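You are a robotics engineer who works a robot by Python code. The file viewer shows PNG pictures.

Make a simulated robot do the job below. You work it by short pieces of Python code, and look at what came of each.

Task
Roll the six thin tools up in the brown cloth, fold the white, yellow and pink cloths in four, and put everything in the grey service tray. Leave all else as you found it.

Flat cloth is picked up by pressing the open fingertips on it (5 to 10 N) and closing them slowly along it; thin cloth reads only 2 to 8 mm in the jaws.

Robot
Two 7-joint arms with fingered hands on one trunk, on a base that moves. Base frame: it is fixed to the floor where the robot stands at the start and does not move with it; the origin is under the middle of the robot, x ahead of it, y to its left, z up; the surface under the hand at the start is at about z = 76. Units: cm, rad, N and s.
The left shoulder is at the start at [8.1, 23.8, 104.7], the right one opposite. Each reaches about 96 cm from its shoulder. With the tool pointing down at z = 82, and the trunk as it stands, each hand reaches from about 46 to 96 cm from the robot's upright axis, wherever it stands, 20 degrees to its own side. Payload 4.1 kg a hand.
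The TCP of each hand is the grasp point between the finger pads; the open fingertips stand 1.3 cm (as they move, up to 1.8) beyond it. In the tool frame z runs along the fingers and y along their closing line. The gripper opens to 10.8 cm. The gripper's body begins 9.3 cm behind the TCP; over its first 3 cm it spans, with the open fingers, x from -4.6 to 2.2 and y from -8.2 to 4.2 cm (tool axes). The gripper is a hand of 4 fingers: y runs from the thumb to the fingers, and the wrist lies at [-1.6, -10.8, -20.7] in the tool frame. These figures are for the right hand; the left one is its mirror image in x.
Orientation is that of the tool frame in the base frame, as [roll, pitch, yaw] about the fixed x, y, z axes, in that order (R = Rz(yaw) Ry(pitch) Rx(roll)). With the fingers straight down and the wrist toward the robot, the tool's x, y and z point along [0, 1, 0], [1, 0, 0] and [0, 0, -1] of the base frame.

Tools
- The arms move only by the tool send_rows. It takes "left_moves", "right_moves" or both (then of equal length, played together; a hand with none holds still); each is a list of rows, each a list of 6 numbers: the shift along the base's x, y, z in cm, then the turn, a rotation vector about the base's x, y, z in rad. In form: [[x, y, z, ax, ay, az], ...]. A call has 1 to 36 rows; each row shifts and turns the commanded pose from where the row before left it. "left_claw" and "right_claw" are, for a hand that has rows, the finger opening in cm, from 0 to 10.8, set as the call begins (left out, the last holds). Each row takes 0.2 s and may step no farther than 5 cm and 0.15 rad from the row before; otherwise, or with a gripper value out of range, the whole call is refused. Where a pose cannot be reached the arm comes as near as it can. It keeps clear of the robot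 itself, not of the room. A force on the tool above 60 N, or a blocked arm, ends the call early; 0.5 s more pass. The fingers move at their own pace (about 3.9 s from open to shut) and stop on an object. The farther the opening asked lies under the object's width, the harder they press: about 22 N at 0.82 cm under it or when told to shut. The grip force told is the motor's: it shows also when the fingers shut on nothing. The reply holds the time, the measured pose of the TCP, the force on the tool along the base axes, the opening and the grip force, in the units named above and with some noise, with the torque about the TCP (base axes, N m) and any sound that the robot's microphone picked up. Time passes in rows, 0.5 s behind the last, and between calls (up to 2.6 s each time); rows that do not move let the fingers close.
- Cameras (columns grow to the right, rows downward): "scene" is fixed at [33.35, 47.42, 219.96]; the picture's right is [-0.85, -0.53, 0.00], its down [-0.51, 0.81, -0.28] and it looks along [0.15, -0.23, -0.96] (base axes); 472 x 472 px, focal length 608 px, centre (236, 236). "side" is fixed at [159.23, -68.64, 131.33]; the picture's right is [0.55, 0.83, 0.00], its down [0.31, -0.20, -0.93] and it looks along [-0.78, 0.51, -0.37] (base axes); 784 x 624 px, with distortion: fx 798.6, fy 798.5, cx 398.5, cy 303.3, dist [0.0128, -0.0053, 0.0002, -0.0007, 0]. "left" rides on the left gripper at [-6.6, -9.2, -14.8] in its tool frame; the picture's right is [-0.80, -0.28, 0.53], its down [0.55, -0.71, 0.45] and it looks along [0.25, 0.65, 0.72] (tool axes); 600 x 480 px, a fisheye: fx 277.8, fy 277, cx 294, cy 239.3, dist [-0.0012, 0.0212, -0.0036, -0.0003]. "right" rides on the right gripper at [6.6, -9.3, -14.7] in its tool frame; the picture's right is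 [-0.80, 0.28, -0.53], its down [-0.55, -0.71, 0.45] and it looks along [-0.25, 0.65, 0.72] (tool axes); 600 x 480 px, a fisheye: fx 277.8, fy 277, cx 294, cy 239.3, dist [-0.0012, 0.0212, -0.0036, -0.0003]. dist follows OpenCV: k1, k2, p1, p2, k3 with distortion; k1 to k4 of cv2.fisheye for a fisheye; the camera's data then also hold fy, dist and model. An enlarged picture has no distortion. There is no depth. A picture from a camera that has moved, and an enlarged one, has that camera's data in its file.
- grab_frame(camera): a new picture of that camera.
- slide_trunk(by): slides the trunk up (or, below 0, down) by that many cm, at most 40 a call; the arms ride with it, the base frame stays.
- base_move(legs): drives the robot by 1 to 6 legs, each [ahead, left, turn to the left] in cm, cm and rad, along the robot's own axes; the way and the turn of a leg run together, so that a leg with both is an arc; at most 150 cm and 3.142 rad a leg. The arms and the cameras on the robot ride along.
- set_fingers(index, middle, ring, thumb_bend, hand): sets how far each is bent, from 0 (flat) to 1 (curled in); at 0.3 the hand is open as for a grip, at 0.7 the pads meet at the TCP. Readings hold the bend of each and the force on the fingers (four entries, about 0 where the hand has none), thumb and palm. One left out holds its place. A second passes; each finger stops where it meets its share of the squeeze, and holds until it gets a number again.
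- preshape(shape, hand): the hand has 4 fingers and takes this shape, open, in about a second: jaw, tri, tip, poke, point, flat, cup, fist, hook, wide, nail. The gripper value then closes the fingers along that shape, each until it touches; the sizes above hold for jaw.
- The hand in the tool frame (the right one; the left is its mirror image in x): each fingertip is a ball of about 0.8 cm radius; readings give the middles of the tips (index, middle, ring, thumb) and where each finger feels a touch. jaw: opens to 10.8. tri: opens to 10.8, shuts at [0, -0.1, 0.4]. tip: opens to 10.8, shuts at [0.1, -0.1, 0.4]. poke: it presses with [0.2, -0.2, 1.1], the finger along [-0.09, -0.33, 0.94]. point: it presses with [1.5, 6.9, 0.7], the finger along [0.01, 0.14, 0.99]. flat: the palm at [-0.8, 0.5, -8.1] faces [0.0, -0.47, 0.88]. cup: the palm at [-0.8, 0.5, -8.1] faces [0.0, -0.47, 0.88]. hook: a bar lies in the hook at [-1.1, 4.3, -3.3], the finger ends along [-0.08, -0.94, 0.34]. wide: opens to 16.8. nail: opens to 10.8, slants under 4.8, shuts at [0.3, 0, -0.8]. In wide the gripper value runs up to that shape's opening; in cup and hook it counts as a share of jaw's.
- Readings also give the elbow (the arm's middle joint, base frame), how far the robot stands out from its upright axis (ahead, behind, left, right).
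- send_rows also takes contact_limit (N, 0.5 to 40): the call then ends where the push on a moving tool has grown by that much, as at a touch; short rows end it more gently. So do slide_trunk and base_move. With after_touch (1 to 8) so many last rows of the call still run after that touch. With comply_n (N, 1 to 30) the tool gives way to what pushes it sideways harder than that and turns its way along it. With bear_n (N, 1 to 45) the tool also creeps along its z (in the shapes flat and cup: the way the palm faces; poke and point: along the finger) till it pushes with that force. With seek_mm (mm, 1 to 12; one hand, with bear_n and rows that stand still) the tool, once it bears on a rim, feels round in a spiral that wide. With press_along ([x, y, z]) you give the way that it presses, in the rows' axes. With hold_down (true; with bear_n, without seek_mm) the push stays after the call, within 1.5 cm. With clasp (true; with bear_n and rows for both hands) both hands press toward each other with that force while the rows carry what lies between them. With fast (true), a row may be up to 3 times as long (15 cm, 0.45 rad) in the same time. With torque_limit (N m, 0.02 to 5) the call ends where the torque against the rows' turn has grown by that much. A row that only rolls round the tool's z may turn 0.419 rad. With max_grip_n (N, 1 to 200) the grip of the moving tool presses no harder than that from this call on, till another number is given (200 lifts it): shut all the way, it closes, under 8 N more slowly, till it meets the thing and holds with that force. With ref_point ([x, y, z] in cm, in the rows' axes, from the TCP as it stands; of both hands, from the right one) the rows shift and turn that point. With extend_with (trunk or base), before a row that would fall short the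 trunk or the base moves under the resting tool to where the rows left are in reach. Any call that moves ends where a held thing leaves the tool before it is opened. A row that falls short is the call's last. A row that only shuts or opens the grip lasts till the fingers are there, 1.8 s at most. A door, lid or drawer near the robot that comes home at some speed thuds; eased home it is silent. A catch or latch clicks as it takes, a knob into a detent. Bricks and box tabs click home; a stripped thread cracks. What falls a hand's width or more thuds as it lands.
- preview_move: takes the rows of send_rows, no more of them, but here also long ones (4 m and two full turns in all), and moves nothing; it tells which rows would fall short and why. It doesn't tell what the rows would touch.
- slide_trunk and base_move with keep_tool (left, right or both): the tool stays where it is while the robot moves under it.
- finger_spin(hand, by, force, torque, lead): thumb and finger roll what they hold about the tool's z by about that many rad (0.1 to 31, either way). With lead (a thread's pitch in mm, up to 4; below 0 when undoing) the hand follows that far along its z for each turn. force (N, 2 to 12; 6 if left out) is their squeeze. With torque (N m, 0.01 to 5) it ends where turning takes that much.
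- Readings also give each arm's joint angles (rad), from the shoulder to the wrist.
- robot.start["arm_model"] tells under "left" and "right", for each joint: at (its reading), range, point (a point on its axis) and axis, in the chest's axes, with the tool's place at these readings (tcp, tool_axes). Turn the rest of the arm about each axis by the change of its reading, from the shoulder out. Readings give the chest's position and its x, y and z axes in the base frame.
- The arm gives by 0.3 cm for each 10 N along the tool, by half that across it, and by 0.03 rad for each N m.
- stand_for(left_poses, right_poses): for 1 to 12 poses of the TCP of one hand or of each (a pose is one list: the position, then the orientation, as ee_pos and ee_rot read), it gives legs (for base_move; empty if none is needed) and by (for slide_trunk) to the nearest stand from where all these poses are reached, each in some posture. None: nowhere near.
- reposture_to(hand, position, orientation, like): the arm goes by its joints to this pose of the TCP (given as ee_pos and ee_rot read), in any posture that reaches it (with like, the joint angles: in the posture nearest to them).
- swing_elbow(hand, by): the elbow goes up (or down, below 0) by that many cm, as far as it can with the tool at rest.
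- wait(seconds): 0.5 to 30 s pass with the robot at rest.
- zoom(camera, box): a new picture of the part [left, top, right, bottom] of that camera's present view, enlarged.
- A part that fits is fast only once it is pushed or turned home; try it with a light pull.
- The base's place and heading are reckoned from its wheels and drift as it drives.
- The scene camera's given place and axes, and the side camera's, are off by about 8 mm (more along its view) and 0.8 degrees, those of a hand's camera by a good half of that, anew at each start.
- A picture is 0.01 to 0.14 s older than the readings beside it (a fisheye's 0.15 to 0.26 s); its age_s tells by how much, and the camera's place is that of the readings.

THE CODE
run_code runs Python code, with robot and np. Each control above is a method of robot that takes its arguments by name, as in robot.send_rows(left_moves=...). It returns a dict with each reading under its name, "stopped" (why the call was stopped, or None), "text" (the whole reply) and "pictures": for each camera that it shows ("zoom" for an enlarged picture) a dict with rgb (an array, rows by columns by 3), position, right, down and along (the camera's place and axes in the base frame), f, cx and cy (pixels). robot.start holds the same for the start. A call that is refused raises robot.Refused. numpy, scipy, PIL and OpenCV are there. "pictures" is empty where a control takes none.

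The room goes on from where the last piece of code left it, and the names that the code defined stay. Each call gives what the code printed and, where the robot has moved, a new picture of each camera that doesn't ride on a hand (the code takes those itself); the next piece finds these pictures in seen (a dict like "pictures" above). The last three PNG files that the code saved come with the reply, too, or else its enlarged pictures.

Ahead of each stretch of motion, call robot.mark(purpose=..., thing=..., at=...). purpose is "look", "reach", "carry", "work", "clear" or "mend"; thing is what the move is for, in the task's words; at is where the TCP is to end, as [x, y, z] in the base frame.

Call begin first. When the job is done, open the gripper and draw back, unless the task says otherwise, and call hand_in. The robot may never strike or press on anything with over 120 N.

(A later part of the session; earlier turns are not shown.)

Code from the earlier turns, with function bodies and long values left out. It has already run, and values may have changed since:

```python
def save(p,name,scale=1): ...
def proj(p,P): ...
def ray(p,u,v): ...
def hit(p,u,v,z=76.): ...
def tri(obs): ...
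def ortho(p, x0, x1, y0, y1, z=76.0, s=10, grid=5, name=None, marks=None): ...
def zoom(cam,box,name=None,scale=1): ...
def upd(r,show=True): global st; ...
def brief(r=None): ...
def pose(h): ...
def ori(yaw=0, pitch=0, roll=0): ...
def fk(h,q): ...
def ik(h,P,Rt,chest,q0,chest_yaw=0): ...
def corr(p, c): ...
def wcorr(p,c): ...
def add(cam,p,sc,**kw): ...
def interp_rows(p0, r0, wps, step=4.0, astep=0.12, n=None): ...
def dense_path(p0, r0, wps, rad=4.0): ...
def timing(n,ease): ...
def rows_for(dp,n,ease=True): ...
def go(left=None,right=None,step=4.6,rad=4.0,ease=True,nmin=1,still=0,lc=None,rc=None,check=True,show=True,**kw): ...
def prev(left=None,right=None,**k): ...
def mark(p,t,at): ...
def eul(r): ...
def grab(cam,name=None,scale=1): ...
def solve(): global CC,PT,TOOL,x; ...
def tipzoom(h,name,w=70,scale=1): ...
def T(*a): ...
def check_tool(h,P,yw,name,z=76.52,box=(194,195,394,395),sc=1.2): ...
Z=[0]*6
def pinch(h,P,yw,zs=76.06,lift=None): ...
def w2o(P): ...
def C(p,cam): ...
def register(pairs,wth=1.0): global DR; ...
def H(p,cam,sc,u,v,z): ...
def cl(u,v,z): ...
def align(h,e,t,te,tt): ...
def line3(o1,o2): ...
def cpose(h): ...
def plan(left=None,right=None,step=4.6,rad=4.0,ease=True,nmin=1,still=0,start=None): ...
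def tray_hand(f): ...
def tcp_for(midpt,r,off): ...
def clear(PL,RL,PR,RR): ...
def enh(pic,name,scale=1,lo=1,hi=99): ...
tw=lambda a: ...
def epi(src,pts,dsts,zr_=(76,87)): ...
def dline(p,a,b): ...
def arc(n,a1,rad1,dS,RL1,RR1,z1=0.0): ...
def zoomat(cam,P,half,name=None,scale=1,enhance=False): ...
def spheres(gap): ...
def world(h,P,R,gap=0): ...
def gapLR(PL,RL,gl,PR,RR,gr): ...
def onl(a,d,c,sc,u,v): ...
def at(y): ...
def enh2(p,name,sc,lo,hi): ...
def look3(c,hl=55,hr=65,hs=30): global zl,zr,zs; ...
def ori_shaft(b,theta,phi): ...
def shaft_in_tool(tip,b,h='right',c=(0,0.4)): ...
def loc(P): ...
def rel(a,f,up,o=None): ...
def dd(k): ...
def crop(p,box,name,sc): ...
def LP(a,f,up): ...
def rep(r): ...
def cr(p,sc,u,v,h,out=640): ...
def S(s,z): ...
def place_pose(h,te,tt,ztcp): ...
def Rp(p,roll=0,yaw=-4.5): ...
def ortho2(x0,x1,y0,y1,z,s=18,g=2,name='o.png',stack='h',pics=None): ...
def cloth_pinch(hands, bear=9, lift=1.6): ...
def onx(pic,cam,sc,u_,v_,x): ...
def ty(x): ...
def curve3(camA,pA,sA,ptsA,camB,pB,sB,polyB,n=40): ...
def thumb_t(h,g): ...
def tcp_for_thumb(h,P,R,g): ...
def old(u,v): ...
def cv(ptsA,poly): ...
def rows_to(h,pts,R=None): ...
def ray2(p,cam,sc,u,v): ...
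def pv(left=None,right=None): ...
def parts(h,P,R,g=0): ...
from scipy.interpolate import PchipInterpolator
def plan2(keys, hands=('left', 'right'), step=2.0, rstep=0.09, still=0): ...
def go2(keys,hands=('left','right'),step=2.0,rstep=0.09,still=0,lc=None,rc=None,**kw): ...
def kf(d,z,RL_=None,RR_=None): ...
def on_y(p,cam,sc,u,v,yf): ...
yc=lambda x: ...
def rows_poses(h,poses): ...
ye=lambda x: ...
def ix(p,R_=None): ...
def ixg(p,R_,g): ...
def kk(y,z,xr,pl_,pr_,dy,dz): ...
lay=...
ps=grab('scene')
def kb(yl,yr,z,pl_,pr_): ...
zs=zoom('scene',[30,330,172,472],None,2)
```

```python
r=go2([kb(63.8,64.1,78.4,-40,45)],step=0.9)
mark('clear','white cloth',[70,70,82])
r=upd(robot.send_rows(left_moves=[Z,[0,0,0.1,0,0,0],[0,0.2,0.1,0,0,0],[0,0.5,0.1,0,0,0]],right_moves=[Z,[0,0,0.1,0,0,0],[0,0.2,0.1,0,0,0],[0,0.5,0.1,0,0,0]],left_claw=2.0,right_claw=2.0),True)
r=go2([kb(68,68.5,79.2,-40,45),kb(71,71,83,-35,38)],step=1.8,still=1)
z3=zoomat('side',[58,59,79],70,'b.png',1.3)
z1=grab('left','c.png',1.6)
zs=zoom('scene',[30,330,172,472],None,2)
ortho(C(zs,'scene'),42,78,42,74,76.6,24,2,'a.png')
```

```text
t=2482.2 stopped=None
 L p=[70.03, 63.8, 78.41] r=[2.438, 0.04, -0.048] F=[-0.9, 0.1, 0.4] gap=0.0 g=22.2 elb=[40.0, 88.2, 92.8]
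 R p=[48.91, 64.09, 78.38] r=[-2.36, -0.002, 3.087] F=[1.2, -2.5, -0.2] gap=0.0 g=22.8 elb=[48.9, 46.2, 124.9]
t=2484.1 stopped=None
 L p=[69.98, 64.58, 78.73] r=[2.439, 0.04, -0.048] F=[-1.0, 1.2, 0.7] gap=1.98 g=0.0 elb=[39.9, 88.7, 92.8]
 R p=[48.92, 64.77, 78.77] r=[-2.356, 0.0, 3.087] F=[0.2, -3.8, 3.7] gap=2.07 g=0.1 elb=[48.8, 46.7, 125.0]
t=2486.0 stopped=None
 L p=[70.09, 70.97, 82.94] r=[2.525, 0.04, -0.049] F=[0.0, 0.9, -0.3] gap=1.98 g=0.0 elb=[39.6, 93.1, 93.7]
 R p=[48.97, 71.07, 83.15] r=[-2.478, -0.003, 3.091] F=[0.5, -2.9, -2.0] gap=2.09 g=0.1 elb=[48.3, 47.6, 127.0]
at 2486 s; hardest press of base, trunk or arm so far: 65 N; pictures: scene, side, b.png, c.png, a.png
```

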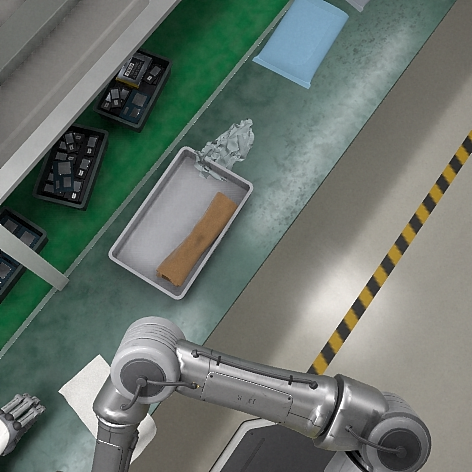

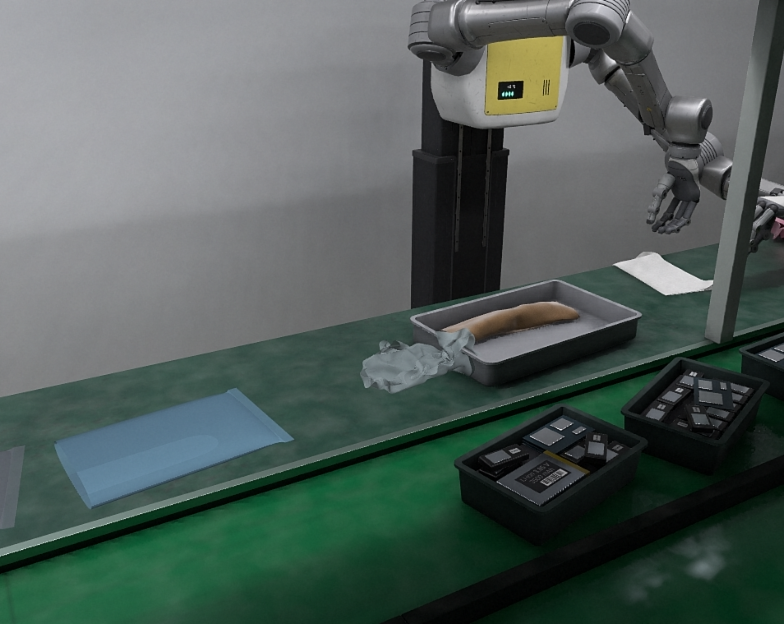

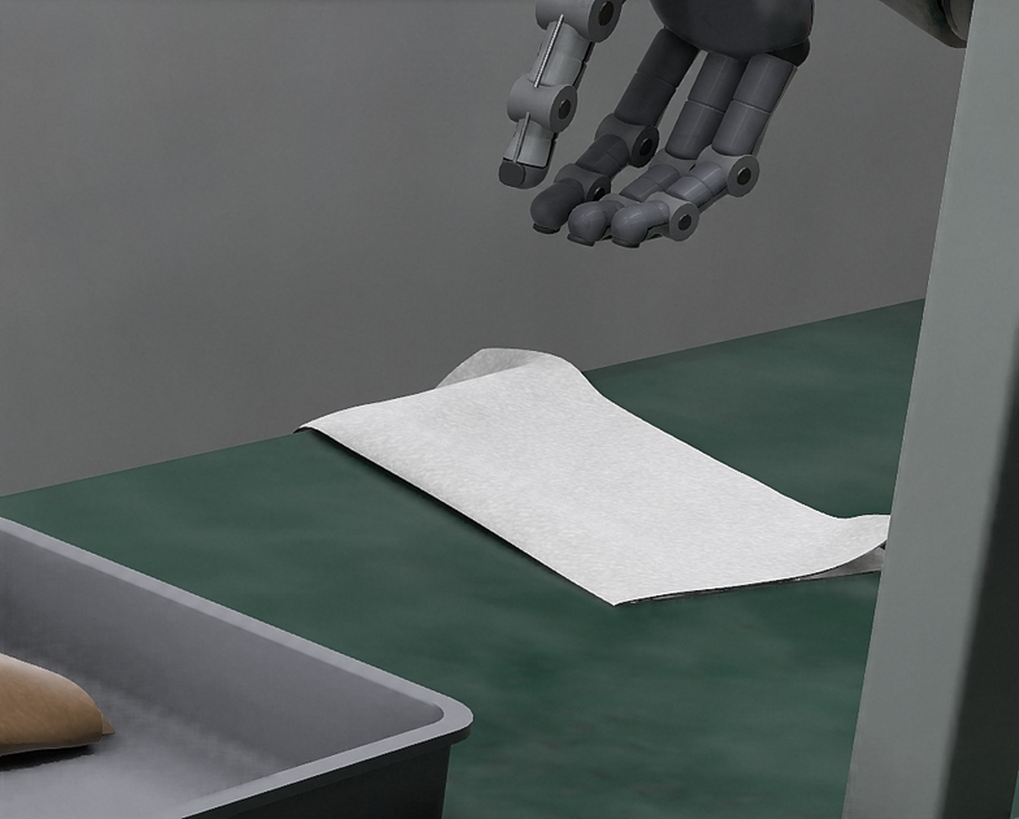

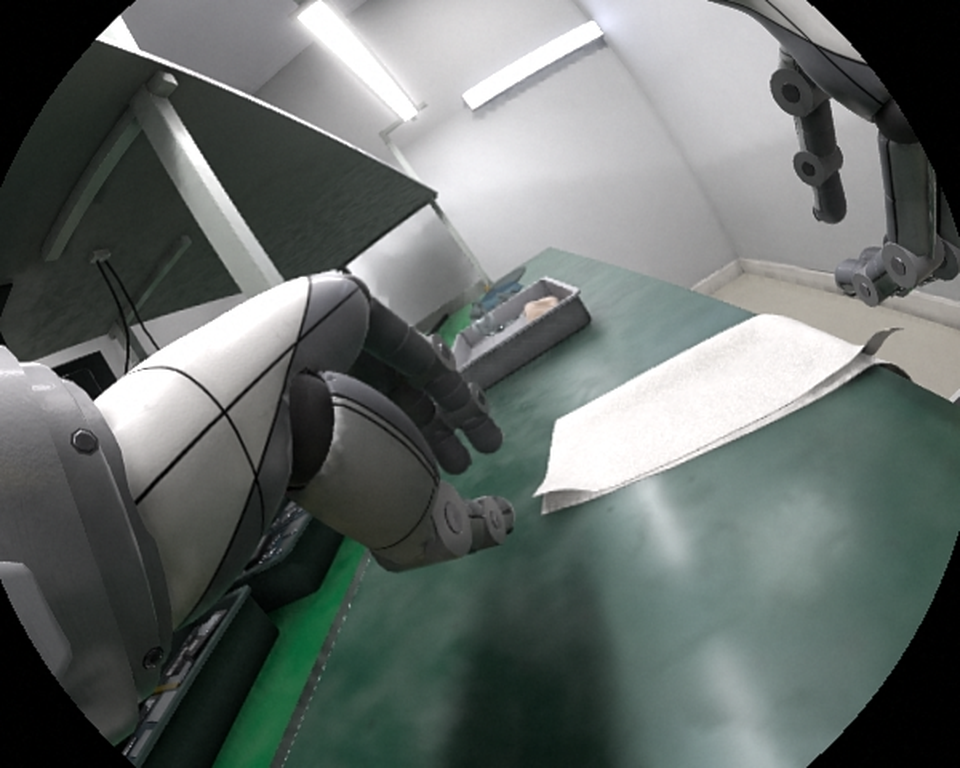

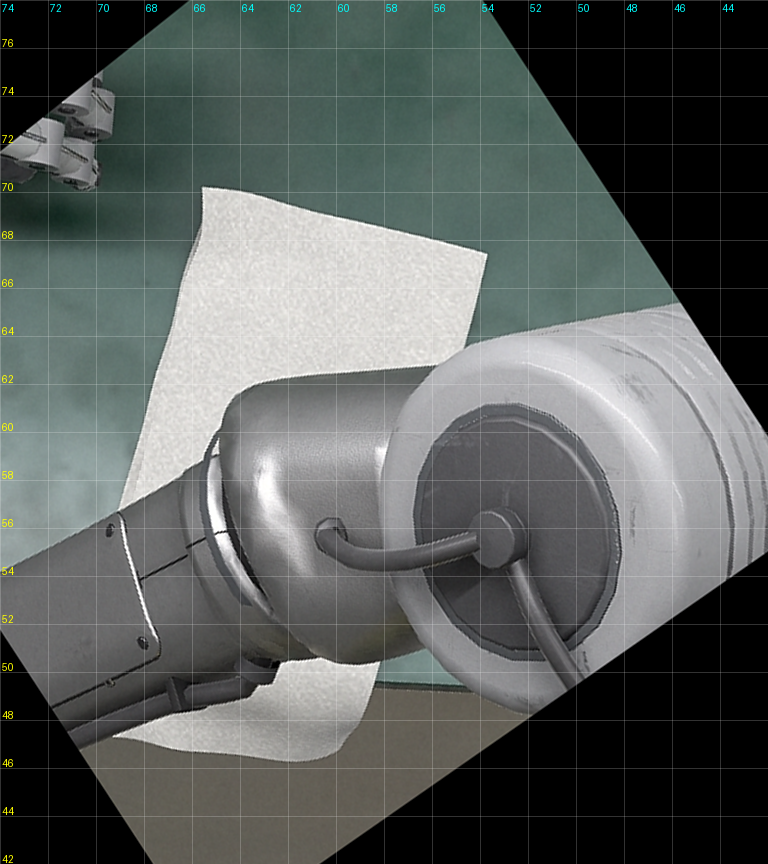

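```python
u=np.array([0.973,-0.23,0]); v=np.array([0.23,0.973,0]); Nc=np.array([45.7,65.1,0])
for pit,rl,sep in [(-55,22,8.6),(-45,22,8.6),(-55,28,8.6),(-45,28,8.6)]:
    RLq,RRq=ori(-13,pit,-rl),ori(-13,pit,rl)
    def pair(a,z,RL_,RR_,s=sep): return ((Nc+a*u+s/2*v+[0,0,z],RL_),(Nc+a*u-s/2*v+[0,0,z],RR_))
    ks=[(([58,76,88],ori(-50,-35,-10)),([44,58,86],ori(35,-10,12))),pair(1.5,76,RLq,RRq,14),pair(2,76.8,RLq,RRq),pair(11,86,ori(-13,0,-rl),ori(-13,0,rl)),pair(20.5,79,ori(-13,45,-rl),ori(-13,45,rl))]
    print(pit,rl,[gapLR(np.array(k[0][0]),k[0][1],g,np.array(k[1][0]),k[1][1],g)[0] for k,g in zip(ks,(8,8,8,0,0))],pv([k[0] for k in ks],[k[1] for k in ks])[:260])
z1=zoomat('left',[49,66,77],70,'a.png',1.4,True)
z2=zoomat('right',[48,65,76],90,'b.png',1.4,True)
```

```text
-55 22 [14.6, 8.8, 3.4, 3.4, 3.4] every row is in reach
-45 22 [14.6, 8.8, 3.4, 3.4, 3.4] every row is in reach
-55 28 [14.6, 12.1, 6.7, 6.7, 6.7] every row is in reach
-45 28 [14.6, 12.1, 6.7, 6.7, 6.7] every row is in reach
at 2486 s; hardest press of base, trunk or arm so far: 65 N; pictures: scene, side, a.png, b.png
```

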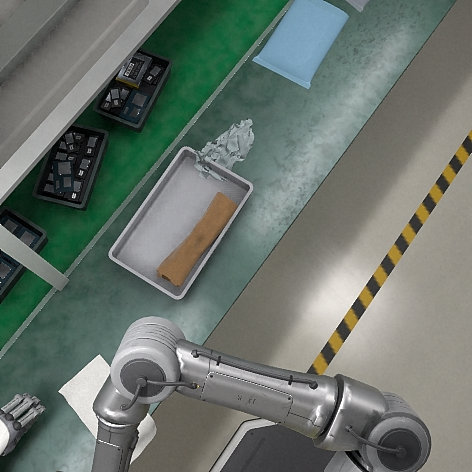

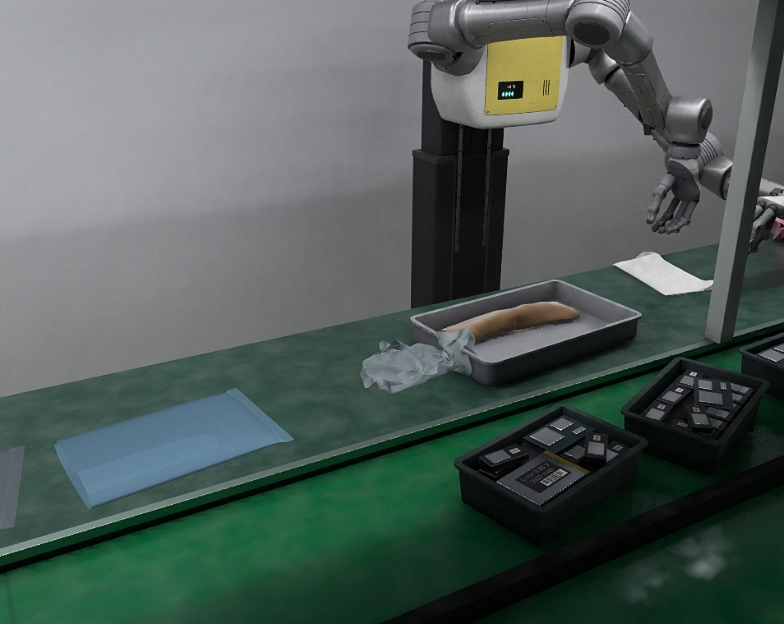

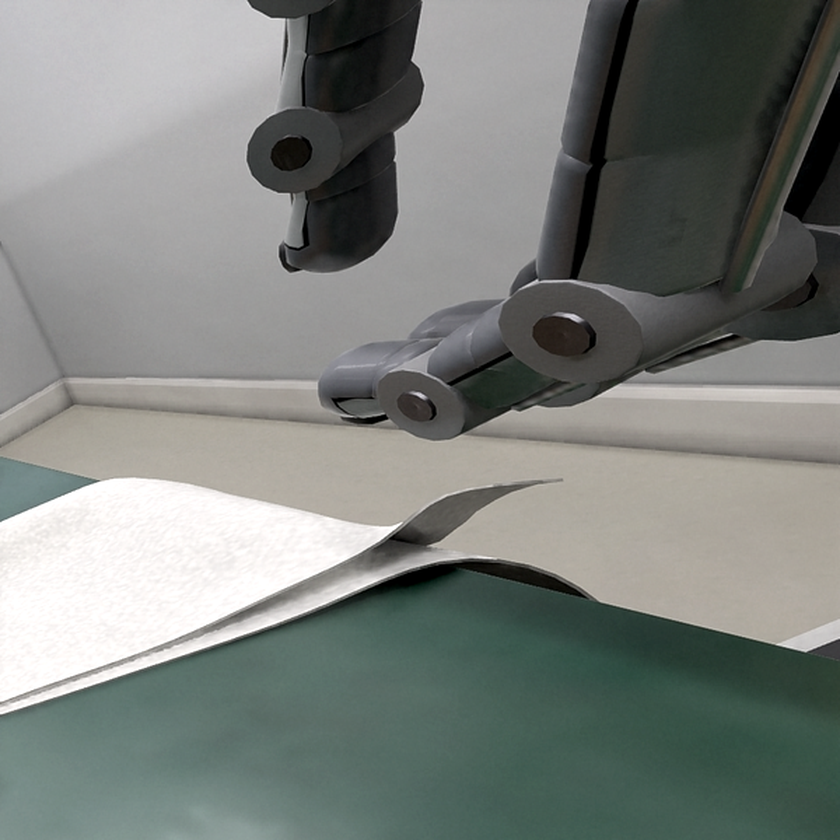

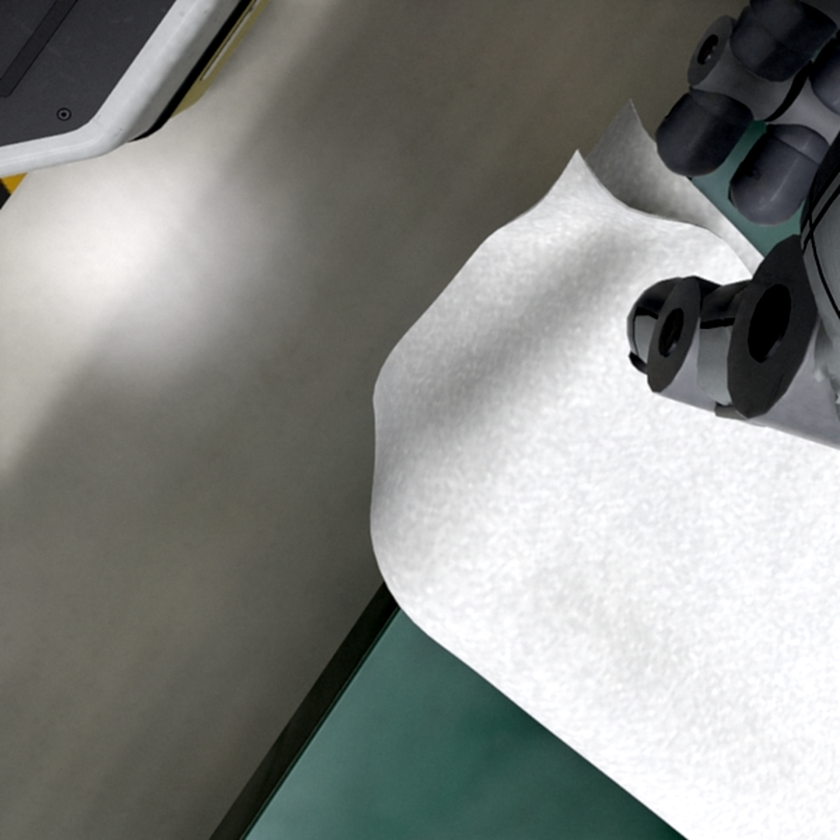

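```python
RLq,RRq=ori(-13,-52,-24),ori(-13,-52,24)
mark('reach','white cloth',[48,65,76.5])
ks=[(([62,76,88],ori(-60,-35,-8)),([45,62,87],ori(50,5,8))),(([47,77,86],ori(-25,-42,-20)),([40,59,81],ori(5,-35,20))),pair(-3.5,76.5,RLq,RRq,11)]
print([gapLR(np.array(k[0][0]),k[0][1],8,np.array(k[1][0]),k[1][1],8)[0] for k in ks])
r=go2(ks,step=4,rstep=0.125,lc=8,rc=8,still=1)
z1=zoomat('left',[47.5,66,75.5],100,'b.png',1.4,True)
z2=zoomat('right',[47.5,64,75.5],100,'c.png',1.4,True)
zs=zoom('scene',[30,330,172,472],None,2)
ortho(C(zs,'scene'),42,78,46,78,76.6,24,2,'a.png')
```

```text
[13.4, 15.9, 6.9]
t=2491.6 stopped=None
 L p=[43.55, 71.23, 76.53] r=[2.199, 0.256, 1.0] F=[2.8, 3.3, 1.9] gap=8.29 g=0.0 elb=[-7.3, 83.7, 85.6]
 R p=[41.06, 60.54, 76.48] r=[2.193, -0.253, 1.676] F=[0.6, -0.9, -2.8] gap=7.93 g=0.1 elb=[24.6, 23.9, 86.1]
at 2492 s; hardest press of base, trunk or arm so far: 65 N; pictures: scene, side, b.png, c.png, a.png
```

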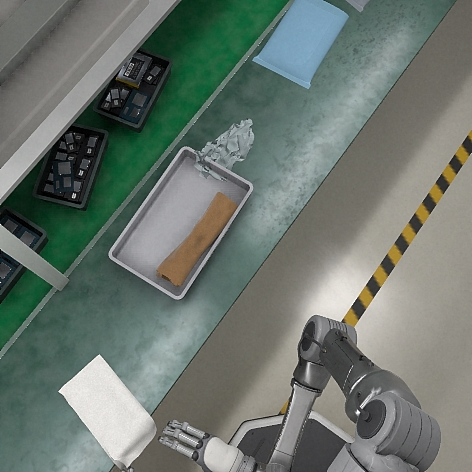

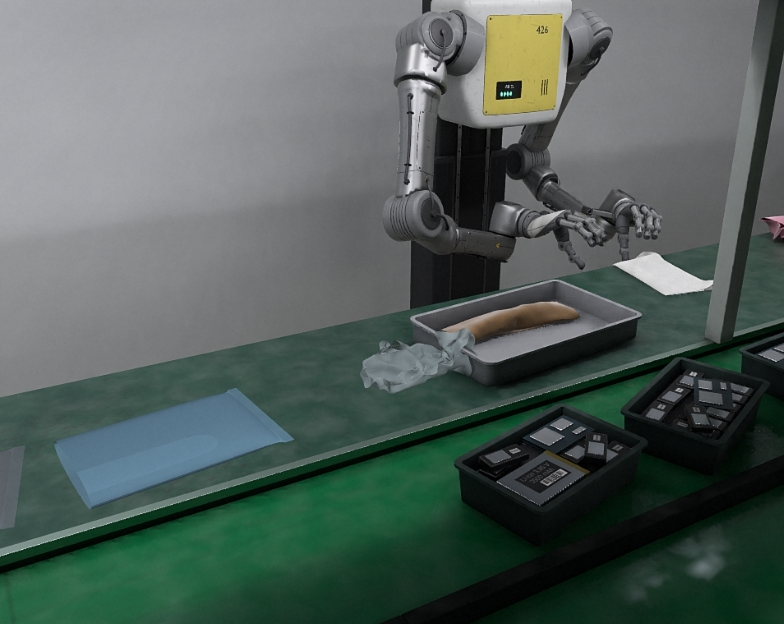

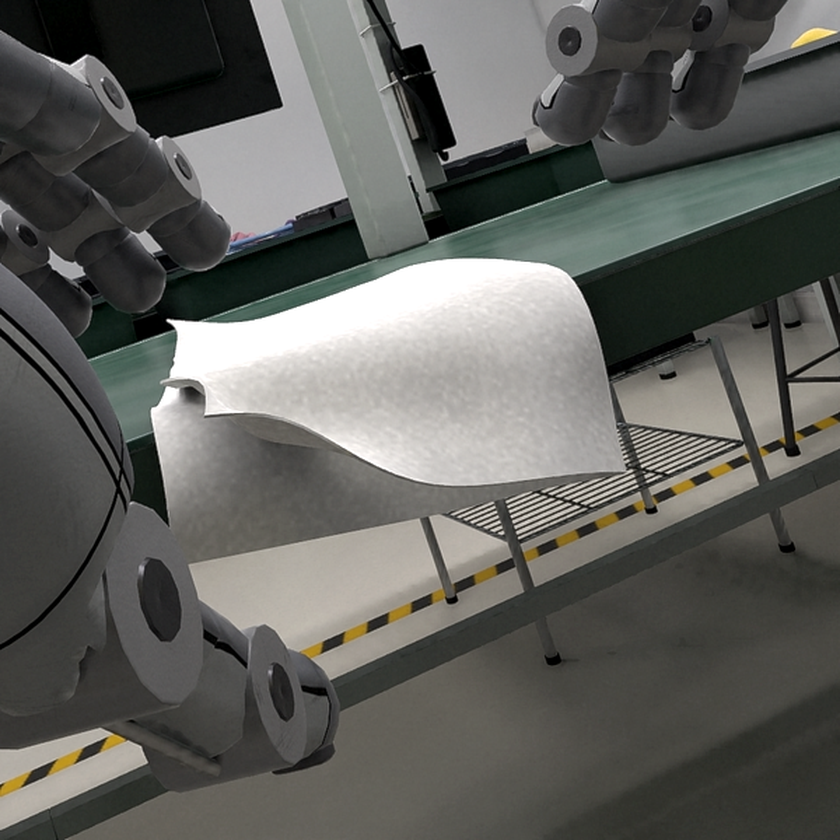

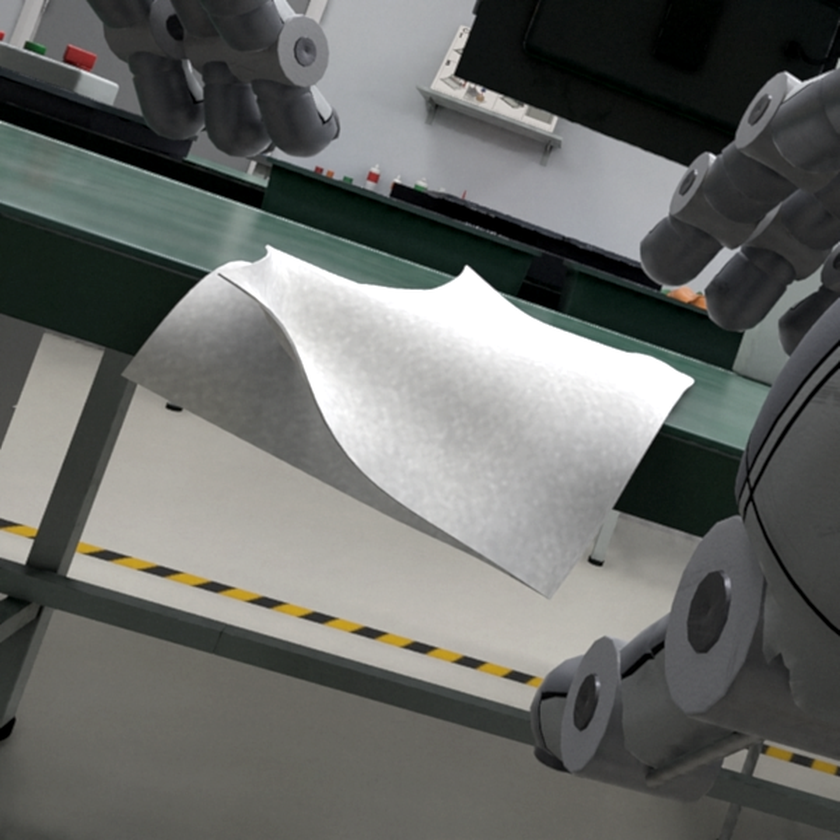

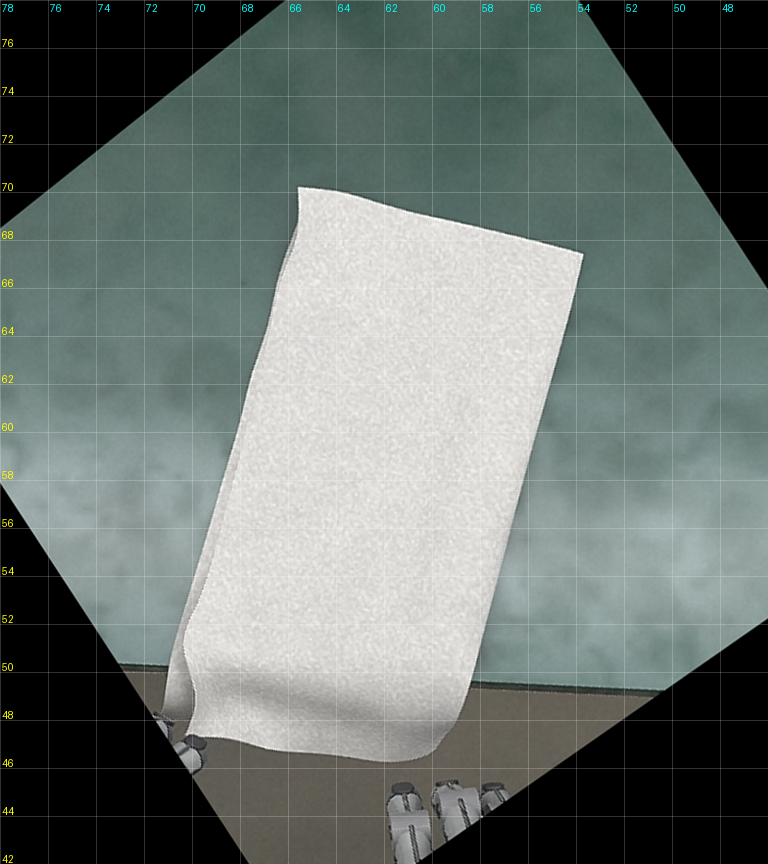

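```python
print('foldcorner',T(('left',z1,1.4,625,471),('right',z2,1.4,550,597)))
print('lower free',T(('left',z1,1.4,172,565),('right',z2,1.4,123,375)))
print('upper free',T(('left',z1,1.4,204,414),('right',z2,1.4,218,274)))
c=curve3('right',z2,1.4,[(250,440),(360,497),(450,545)],'left',z1,1.4,[(172,565),(440,515),(625,471)],30)
c=curve3('right',z2,1.4,[(600,525),(650,440),(693,381)],'left',z1,1.4,[(625,471),(605,365),(580,290),(555,267)],20)
for h in('left','right'): print([np.round(pose(h)[0]+pose(h)[1].apply(t),1) for t in r[h+'_fingertips']])
```

```text
foldcorner (array([47.09, 60.42, 71.09]), array([0.01, 0.01]))
lower free (array([48.35, 72.01, 73.02]), array([0.03, 0.03]))
upper free (array([47.05, 70.45, 76.23]), array([0.04, 0.04]))
(250, 440) (array([49.7, 68.9, 72. ]), 0.0, (282, 544))
(360, 497) (array([51.8, 65.8, 70.8]), 0.0, (366, 528))
(450, 545) (array([52.2, 62.9, 70.1]), 0.0, (452, 511))
(600, 525) (array([47.5, 59.7, 73.1]), 0.01, (609, 387))
(650, 440) (array([48.3, 59. , 75.4]), 0.01, (581, 293))
(693, 381) (array([50.3, 58. , 76.6]), 0.53, (555, 267))
[array([46.2, 69.6, 80.2]), array([47.3, 71. , 79.7]), array([47.9, 72.8, 79.5]), array([41.1, 72.2, 72.4])]
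[array([44.1, 60.9, 80.2]), array([44.4, 59. , 79.8]), array([44.3, 57.2, 79.5]), array([38.4, 60.8, 72.4])]
at 2492 s; hardest press of base, trunk or arm so far: 65 N; pictures: none, as the robot has not moved
```

```python
print('slab',onx(z2,'right',1.4,0,205,50.5),onx(z2,'right',1.4,0,315,50.5),onx(z2,'right',1.4,720,525,49.4))
def OL(p): return ori(-13,p,-24)
def OR(p): return ori(-13,p,24)
def tp(tl,tr,p,g): return ((tcp_for_thumb('left',tl,OL(p),g),OL(p)),(tcp_for_thumb('right',tr,OR(p),g),OR(p)))
kin=[tp([44.5,71.2,71.2],[43,61.8,69.6],-68,9.5),tp([49.3,70.0,71.3],[48.5,62.0,69.6],-74,9.5)]
a=plan2(kin,step=1.5,rstep=0.08); print(robot.preview_move(**a)['text'])
print([gapLR(k[0][0],k[0][1],9.5,k[1][0],k[1][1],9.5) for k in kin])
```

```text
slab [50.5        76.87107044 75.73186041] [50.5        75.94387301 73.03561968] [49.4        56.09139406 73.59631605]
every row is in reach
left fingertips at the last pose, as now bent (base frame): [[51.3, 68.1, 81.3], [52.5, 69.6, 81.2], [53.2, 71.3, 81.1], [49.5, 69.9, 72.0]]
right fingertips at the last pose, as now bent (base frame): [[51.1, 62.9, 79.7], [51.4, 61.0, 79.5], [51.4, 59.2, 79.4], [48.7, 62.1, 70.4]]
[(4.7, 15, 15), (3.3, 15, 15)]
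at 2492 s; hardest press of base, trunk or arm so far: 65 N; pictures: scene, side
```

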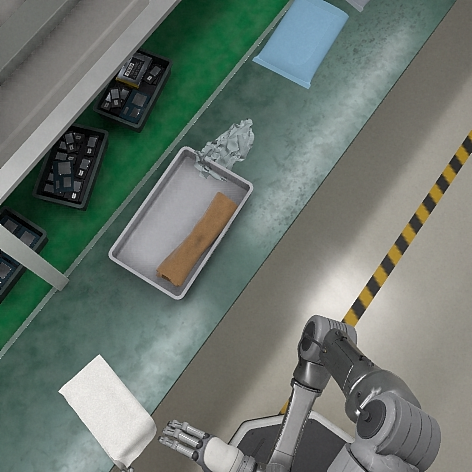

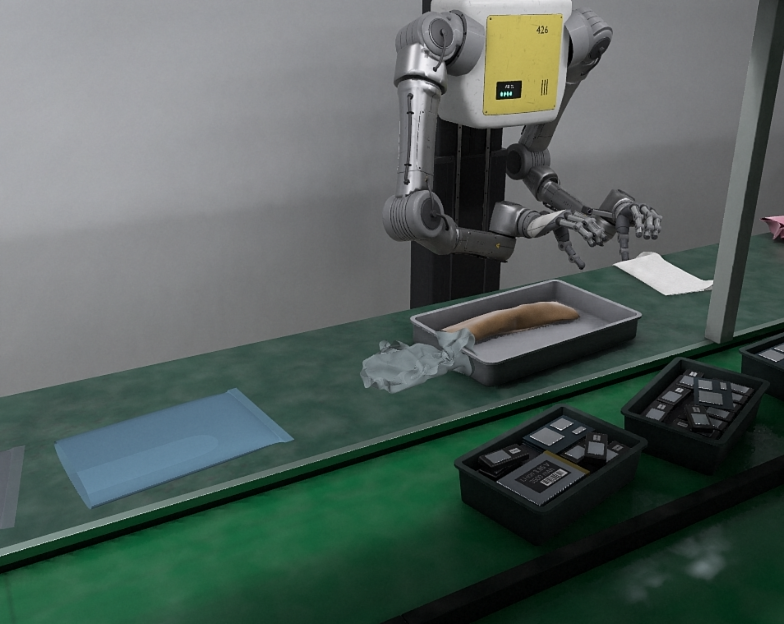

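```python
r=go2(kin,step=1.5,rstep=0.08,lc=9.5,rc=9.5)
z1=zoomat('left',[47.5,67,73.5],90,'a.png',1.2,True)
TL=PchipInterpolator([0,0.3,0.65,1],np.array([[49.3,70.0,71.3],[48.8,69.9,72.7],[47.9,69.6,74.5],[47.6,69.4,75.9]]))
TR=PchipInterpolator([0,0.3,0.65,1],np.array([[48.5,62.0,69.6],[47.6,61.8,71.6],[46.2,61.4,74.0],[45.7,61.2,75.9]]))
PLs=[];PRs=[]
for i in range(1,13):
    g=max(3.0,9.5-0.554*i); k=min(1,i/10); p=-74+10*k
    a,b=tp(TL(k),TR(k),p,g); PLs.append(a); PRs.append(b)
r=upd(robot.send_rows(left_moves=rows_poses('left',PLs),right_moves=rows_poses('right',PRs),left_claw=3,right_claw=3),True)
z1=zoomat('left',[46.5,66,77],95,'b.png',1.4,True)
zs=zoom('scene',[90,390,172,472],None,2)
z2=zoomat('right',[46.5,64,77],95,'c.png',1.4,True)
```

```text
t=2493.9 stopped=None
 L p=[50.25, 69.43, 76.81] r=[1.826, 0.114, 0.943] F=[4.5, 4.3, 1.4] gap=9.44 g=0.1 elb=[0.7, 83.39, 82.5]
 R p=[49.56, 62.18, 75.1] r=[1.833, -0.116, 1.747] F=[0.0, -1.4, -4.1] gap=9.52 g=0.1 elb=[27.8, 28.3, 86.2]
t=2496.5 stopped=None
 L p=[48.39, 69.21, 78.2] r=[1.985, 0.172, 0.965] F=[3.6, 3.1, 1.4] gap=3.14 g=0.0 elb=[-2.5, 87.8, 83.7]
 R p=[46.43, 61.01, 78.18] r=[1.986, -0.175, 1.726] F=[0.7, -0.6, -3.7] gap=2.99 g=0.0 elb=[26.5, 24.7, 86.6]
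at 2497 s; hardest press of base, trunk or arm so far: 65 N; pictures: scene, side, a.png, b.png, c.png
```

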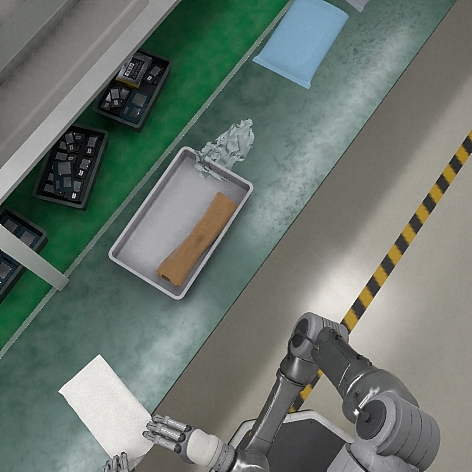

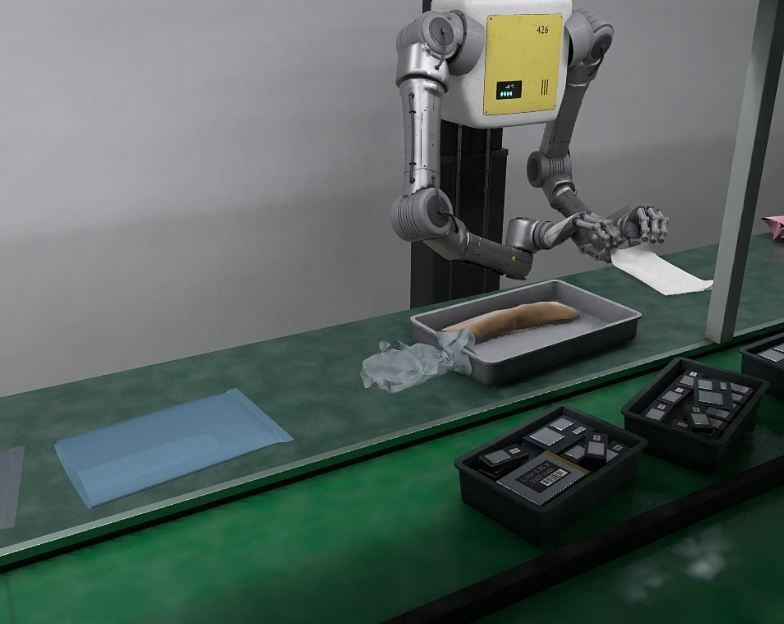

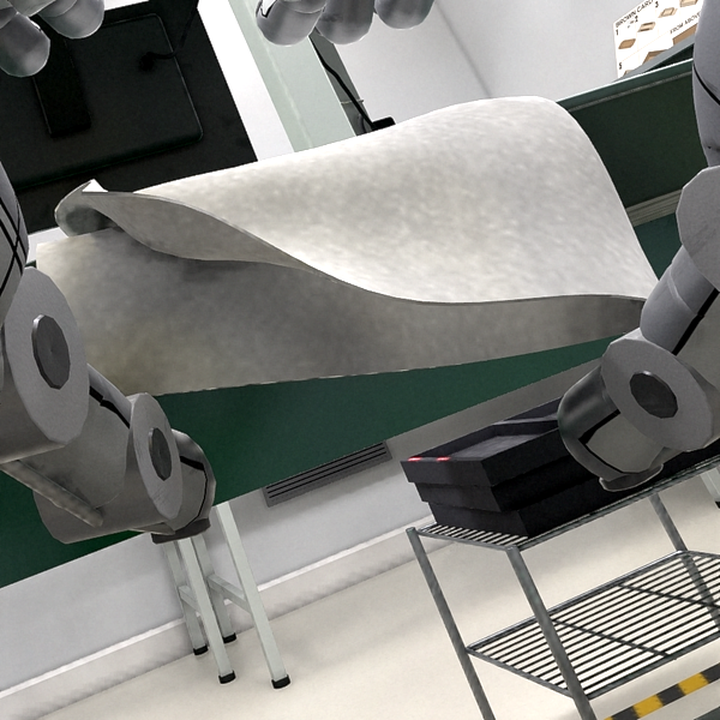

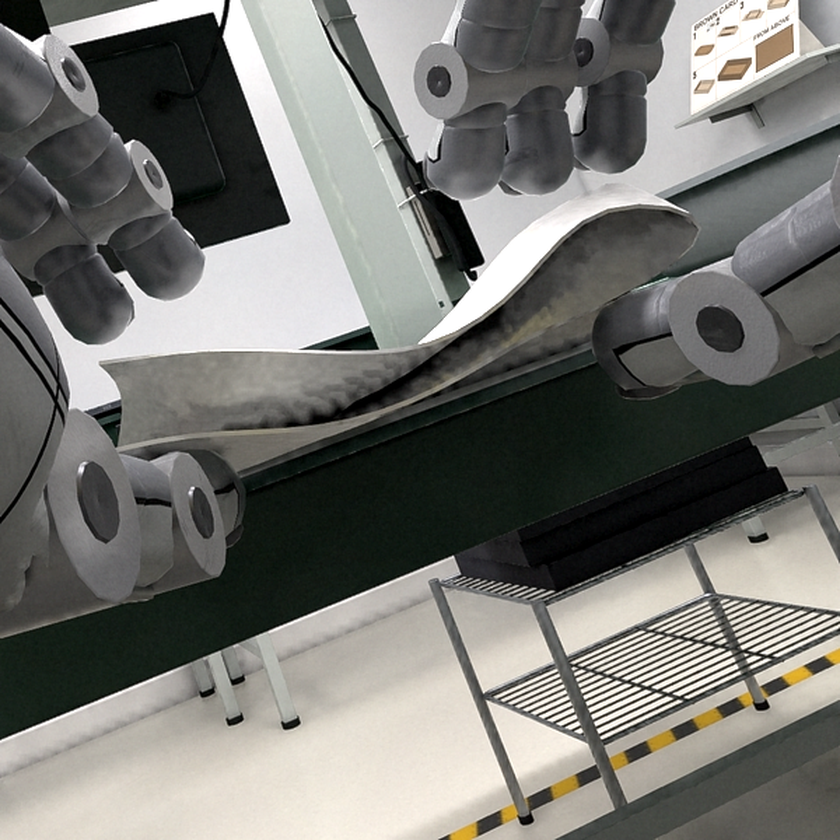

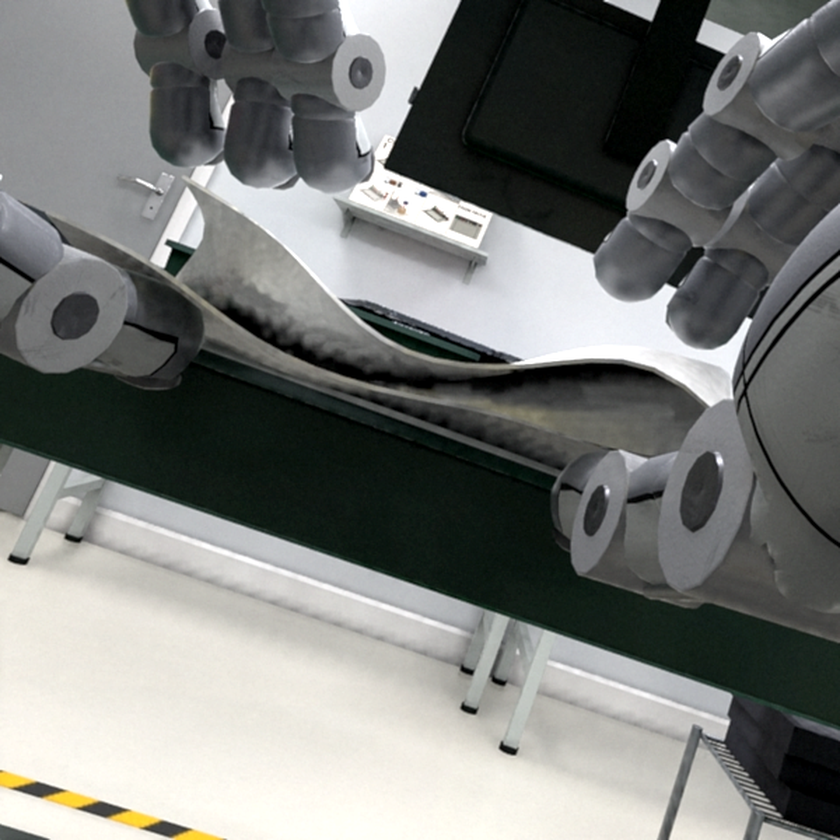

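```python
PLs=[];PRs=[]
for i in range(1,8):
    g=max(0,3.0-0.554*i); a,b=tp(TL(1)+[0.3*min(1,i/3),0,0.1],TR(1)+[0.1,0,0.1],-64,g); PLs.append(a); PRs.append(b)
r=upd(robot.send_rows(left_moves=rows_poses('left',PLs)+[Z],right_moves=rows_poses('right',PRs)+[Z],left_claw=0,right_claw=0),True)
print(r['left_fingertips'],r['right_fingertips'])
gl,gr=cpose('left')[0],cpose('right')[0]; print(gl,gr,(gl-gr)@u,(gl-gr)@v,(gl-Nc)@u,(gr-Nc)@u, (np.array([70.0,65.6,0])-Nc)@u,(np.array([67.4,53.7,0])-Nc)@u)
def f2(a,z,p): return ((np.r_[gl[:2],0]+a*u+[0,0,z],OL(p)),(np.r_[gr[:2],0]+a*u+[0,0,z],OR(p)))
mark('work','white cloth',list(gl+19.5*u))
r=go2([f2(1.0,80,-50),f2(4.5,83.6,-28),f2(9,84.6,-2)],step=1.8,rstep=0.09)
z3=zoomat('side',[58,61,80],70,'b.png',1.3)
z1=grab('left','c.png',1.6)
```

```text
t=2498.6 stopped=None
 L p=[48.19, 69.57, 77.0] r=[1.989, 0.181, 0.965] F=[3.8, 3.6, 2.6] gap=0.0 g=21.7 elb=[-2.5, 87.8, 83.7]
 R p=[45.97, 61.01, 77.01] r=[1.986, -0.175, 1.726] F=[0.9, -0.2, -3.2] gap=0.0 g=22.5 elb=[25.9, 24.9, 86.3]
[[-0.88, 0.21, 0.42], [0.78, 0.58, 0.62], [2.73, 0.11, 0.01], [0.01, -1.05, 0.41]] [[0.93, 0.49, 0.53], [-1.48, 0.18, 0.54], [-2.83, -0.06, 0.07], [0.12, -1.01, 0.39]]
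[48.19 69.57 77.  ] [45.97 61.01 77.01] 0.1912599999999998 8.839479999999995 1.3946699999999952 1.2034099999999952 23.528899999999997 23.7361
t=2502.1 stopped=None
 L p=[56.82, 67.5, 84.55] r=[3.105, 0.42, 1.327] F=[-0.7, 0.7, 0.3] gap=0.0 g=21.9 elb=[30.5, 108.4, 96.1]
 R p=[54.73, 58.93, 84.56] r=[3.105, -0.424, 1.354] F=[1.8, -2.4, -2.9] gap=0.0 g=22.2 elb=[32.8, 20.6, 92.4]
at 2502 s; hardest press of base, trunk or arm so far: 65 N; pictures: scene, side, b.png, c.png
```

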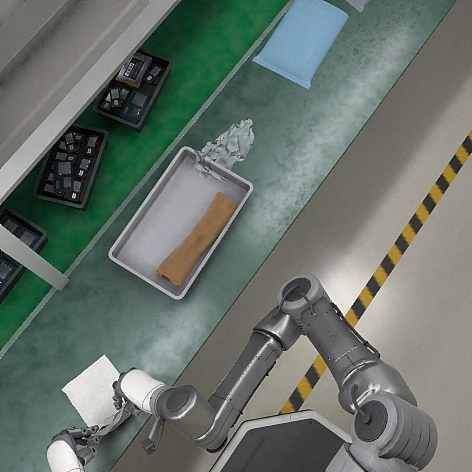

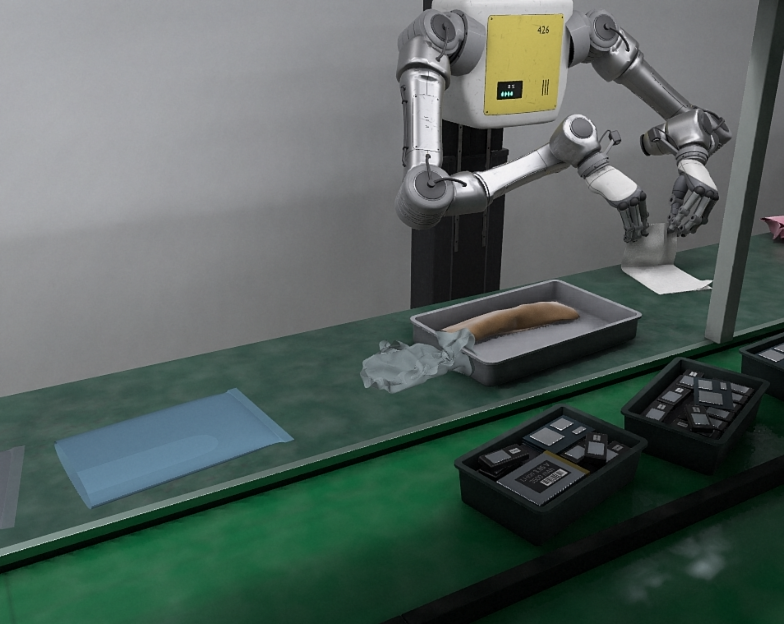

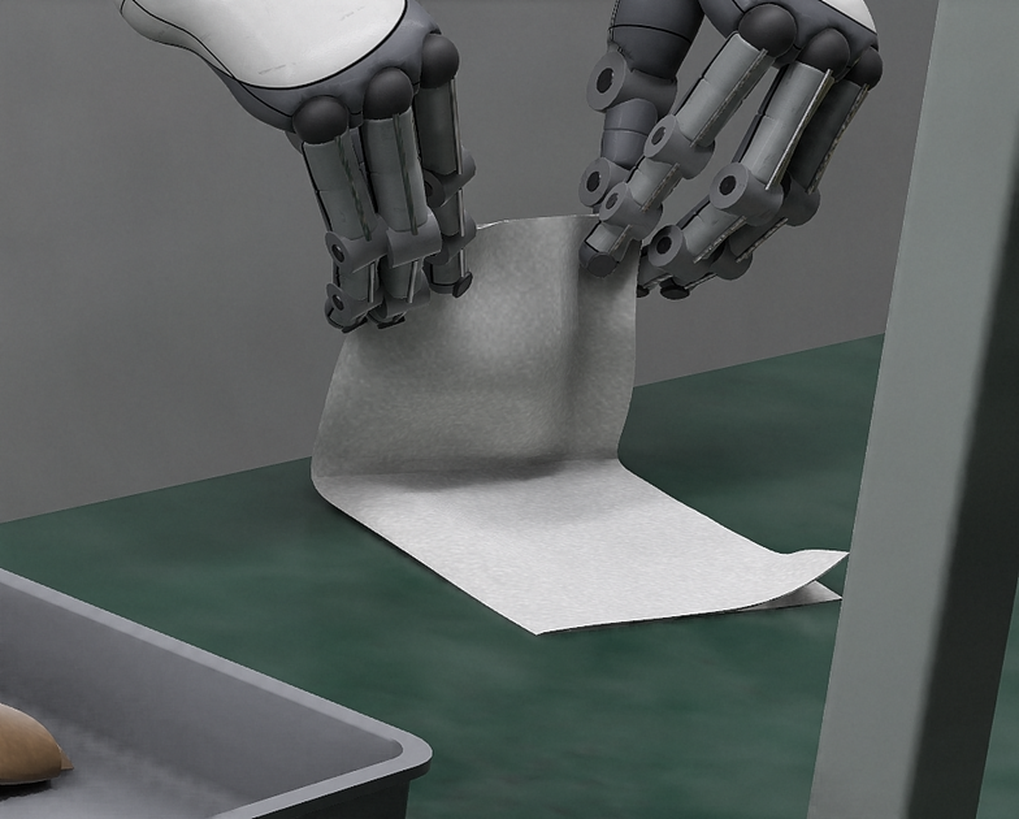

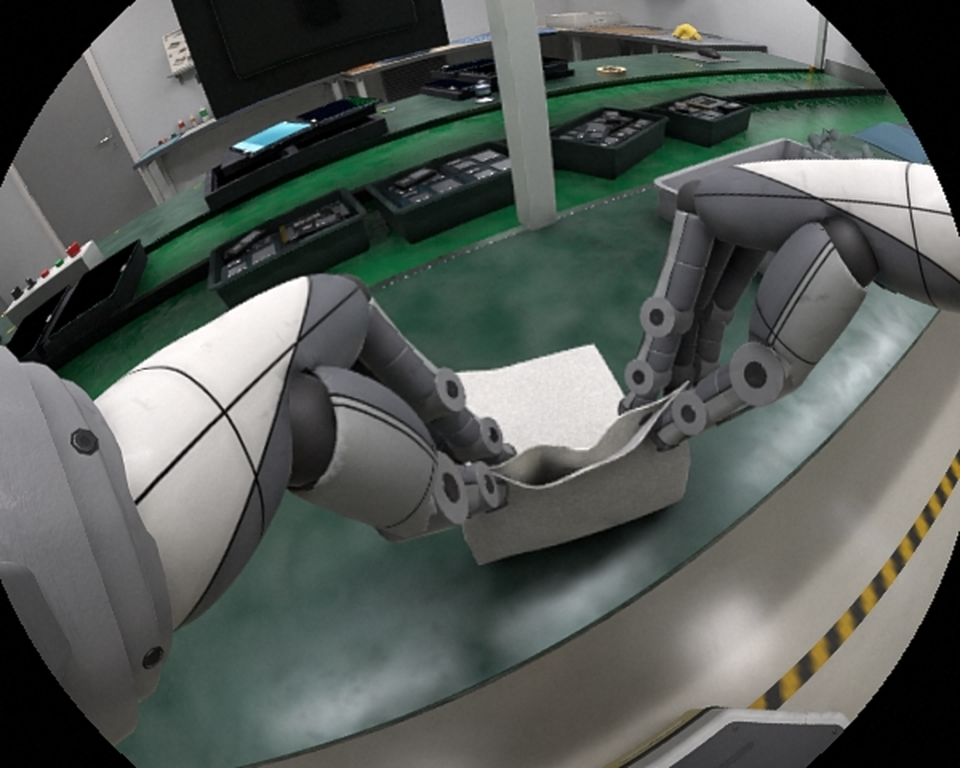

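```python
F1=H(z3,'side',1.3,537,634,76.25); F2=H(z3,'side',1.3,840,599,76.15); print(F1,F2)
v=(F2-F1); v[2]=0; v/=np.linalg.norm(v); u=np.array([v[1],-v[0],0]); Fc=(F1+F2)/2; Fc[2]=0; yw=np.degrees(np.arctan2(u[1],u[0])); print(u,yw,np.linalg.norm(F2-F1))
def f3(back,z,p,rl=22,s=8.84): return ((Fc-back*u+s/2*v+[0,0,z],ori(yw,p,-rl)),(Fc-back*u-s/2*v+[0,0,z],ori(yw,p,rl)))
r=go2([f3(9,84,18,23),f3(5.2,81.8,32),f3(3.2,79.3,38)],step=1.5,rstep=0.08,still=1)
z3=zoomat('side',[60,61,79],70,'b.png',1.3)
z1=grab('left','c.png',1.6)
zs=zoom('scene',[30,330,172,472],None,2)
ortho(C(zs,'scene'),46,78,46,78,76.8,24,2,'a.png')
```

```text
[66.66246933 52.69364228 76.25      ] [69.6678059  64.17085439 76.15      ]
[ 0.96738462 -0.25331207  0.        ] -14.673590411667627 11.864587882120087
t=2505.4 stopped=None
 L p=[66.26, 63.46, 79.34] r=[-2.437, 0.302, 1.563] F=[-0.9, -2.7, 0.7] gap=0.0 g=21.7 elb=[45.5, 94.8, 102.4]
 R p=[63.93, 54.94, 79.29] r=[-2.443, -0.3, 1.074] F=[3.2, -3.7, -0.8] gap=0.0 g=21.8 elb=[38.8, 22.2, 97.39]
at 2505 s; hardest press of base, trunk or arm so far: 65 N; pictures: scene, side, b.png, c.png, a.png
```

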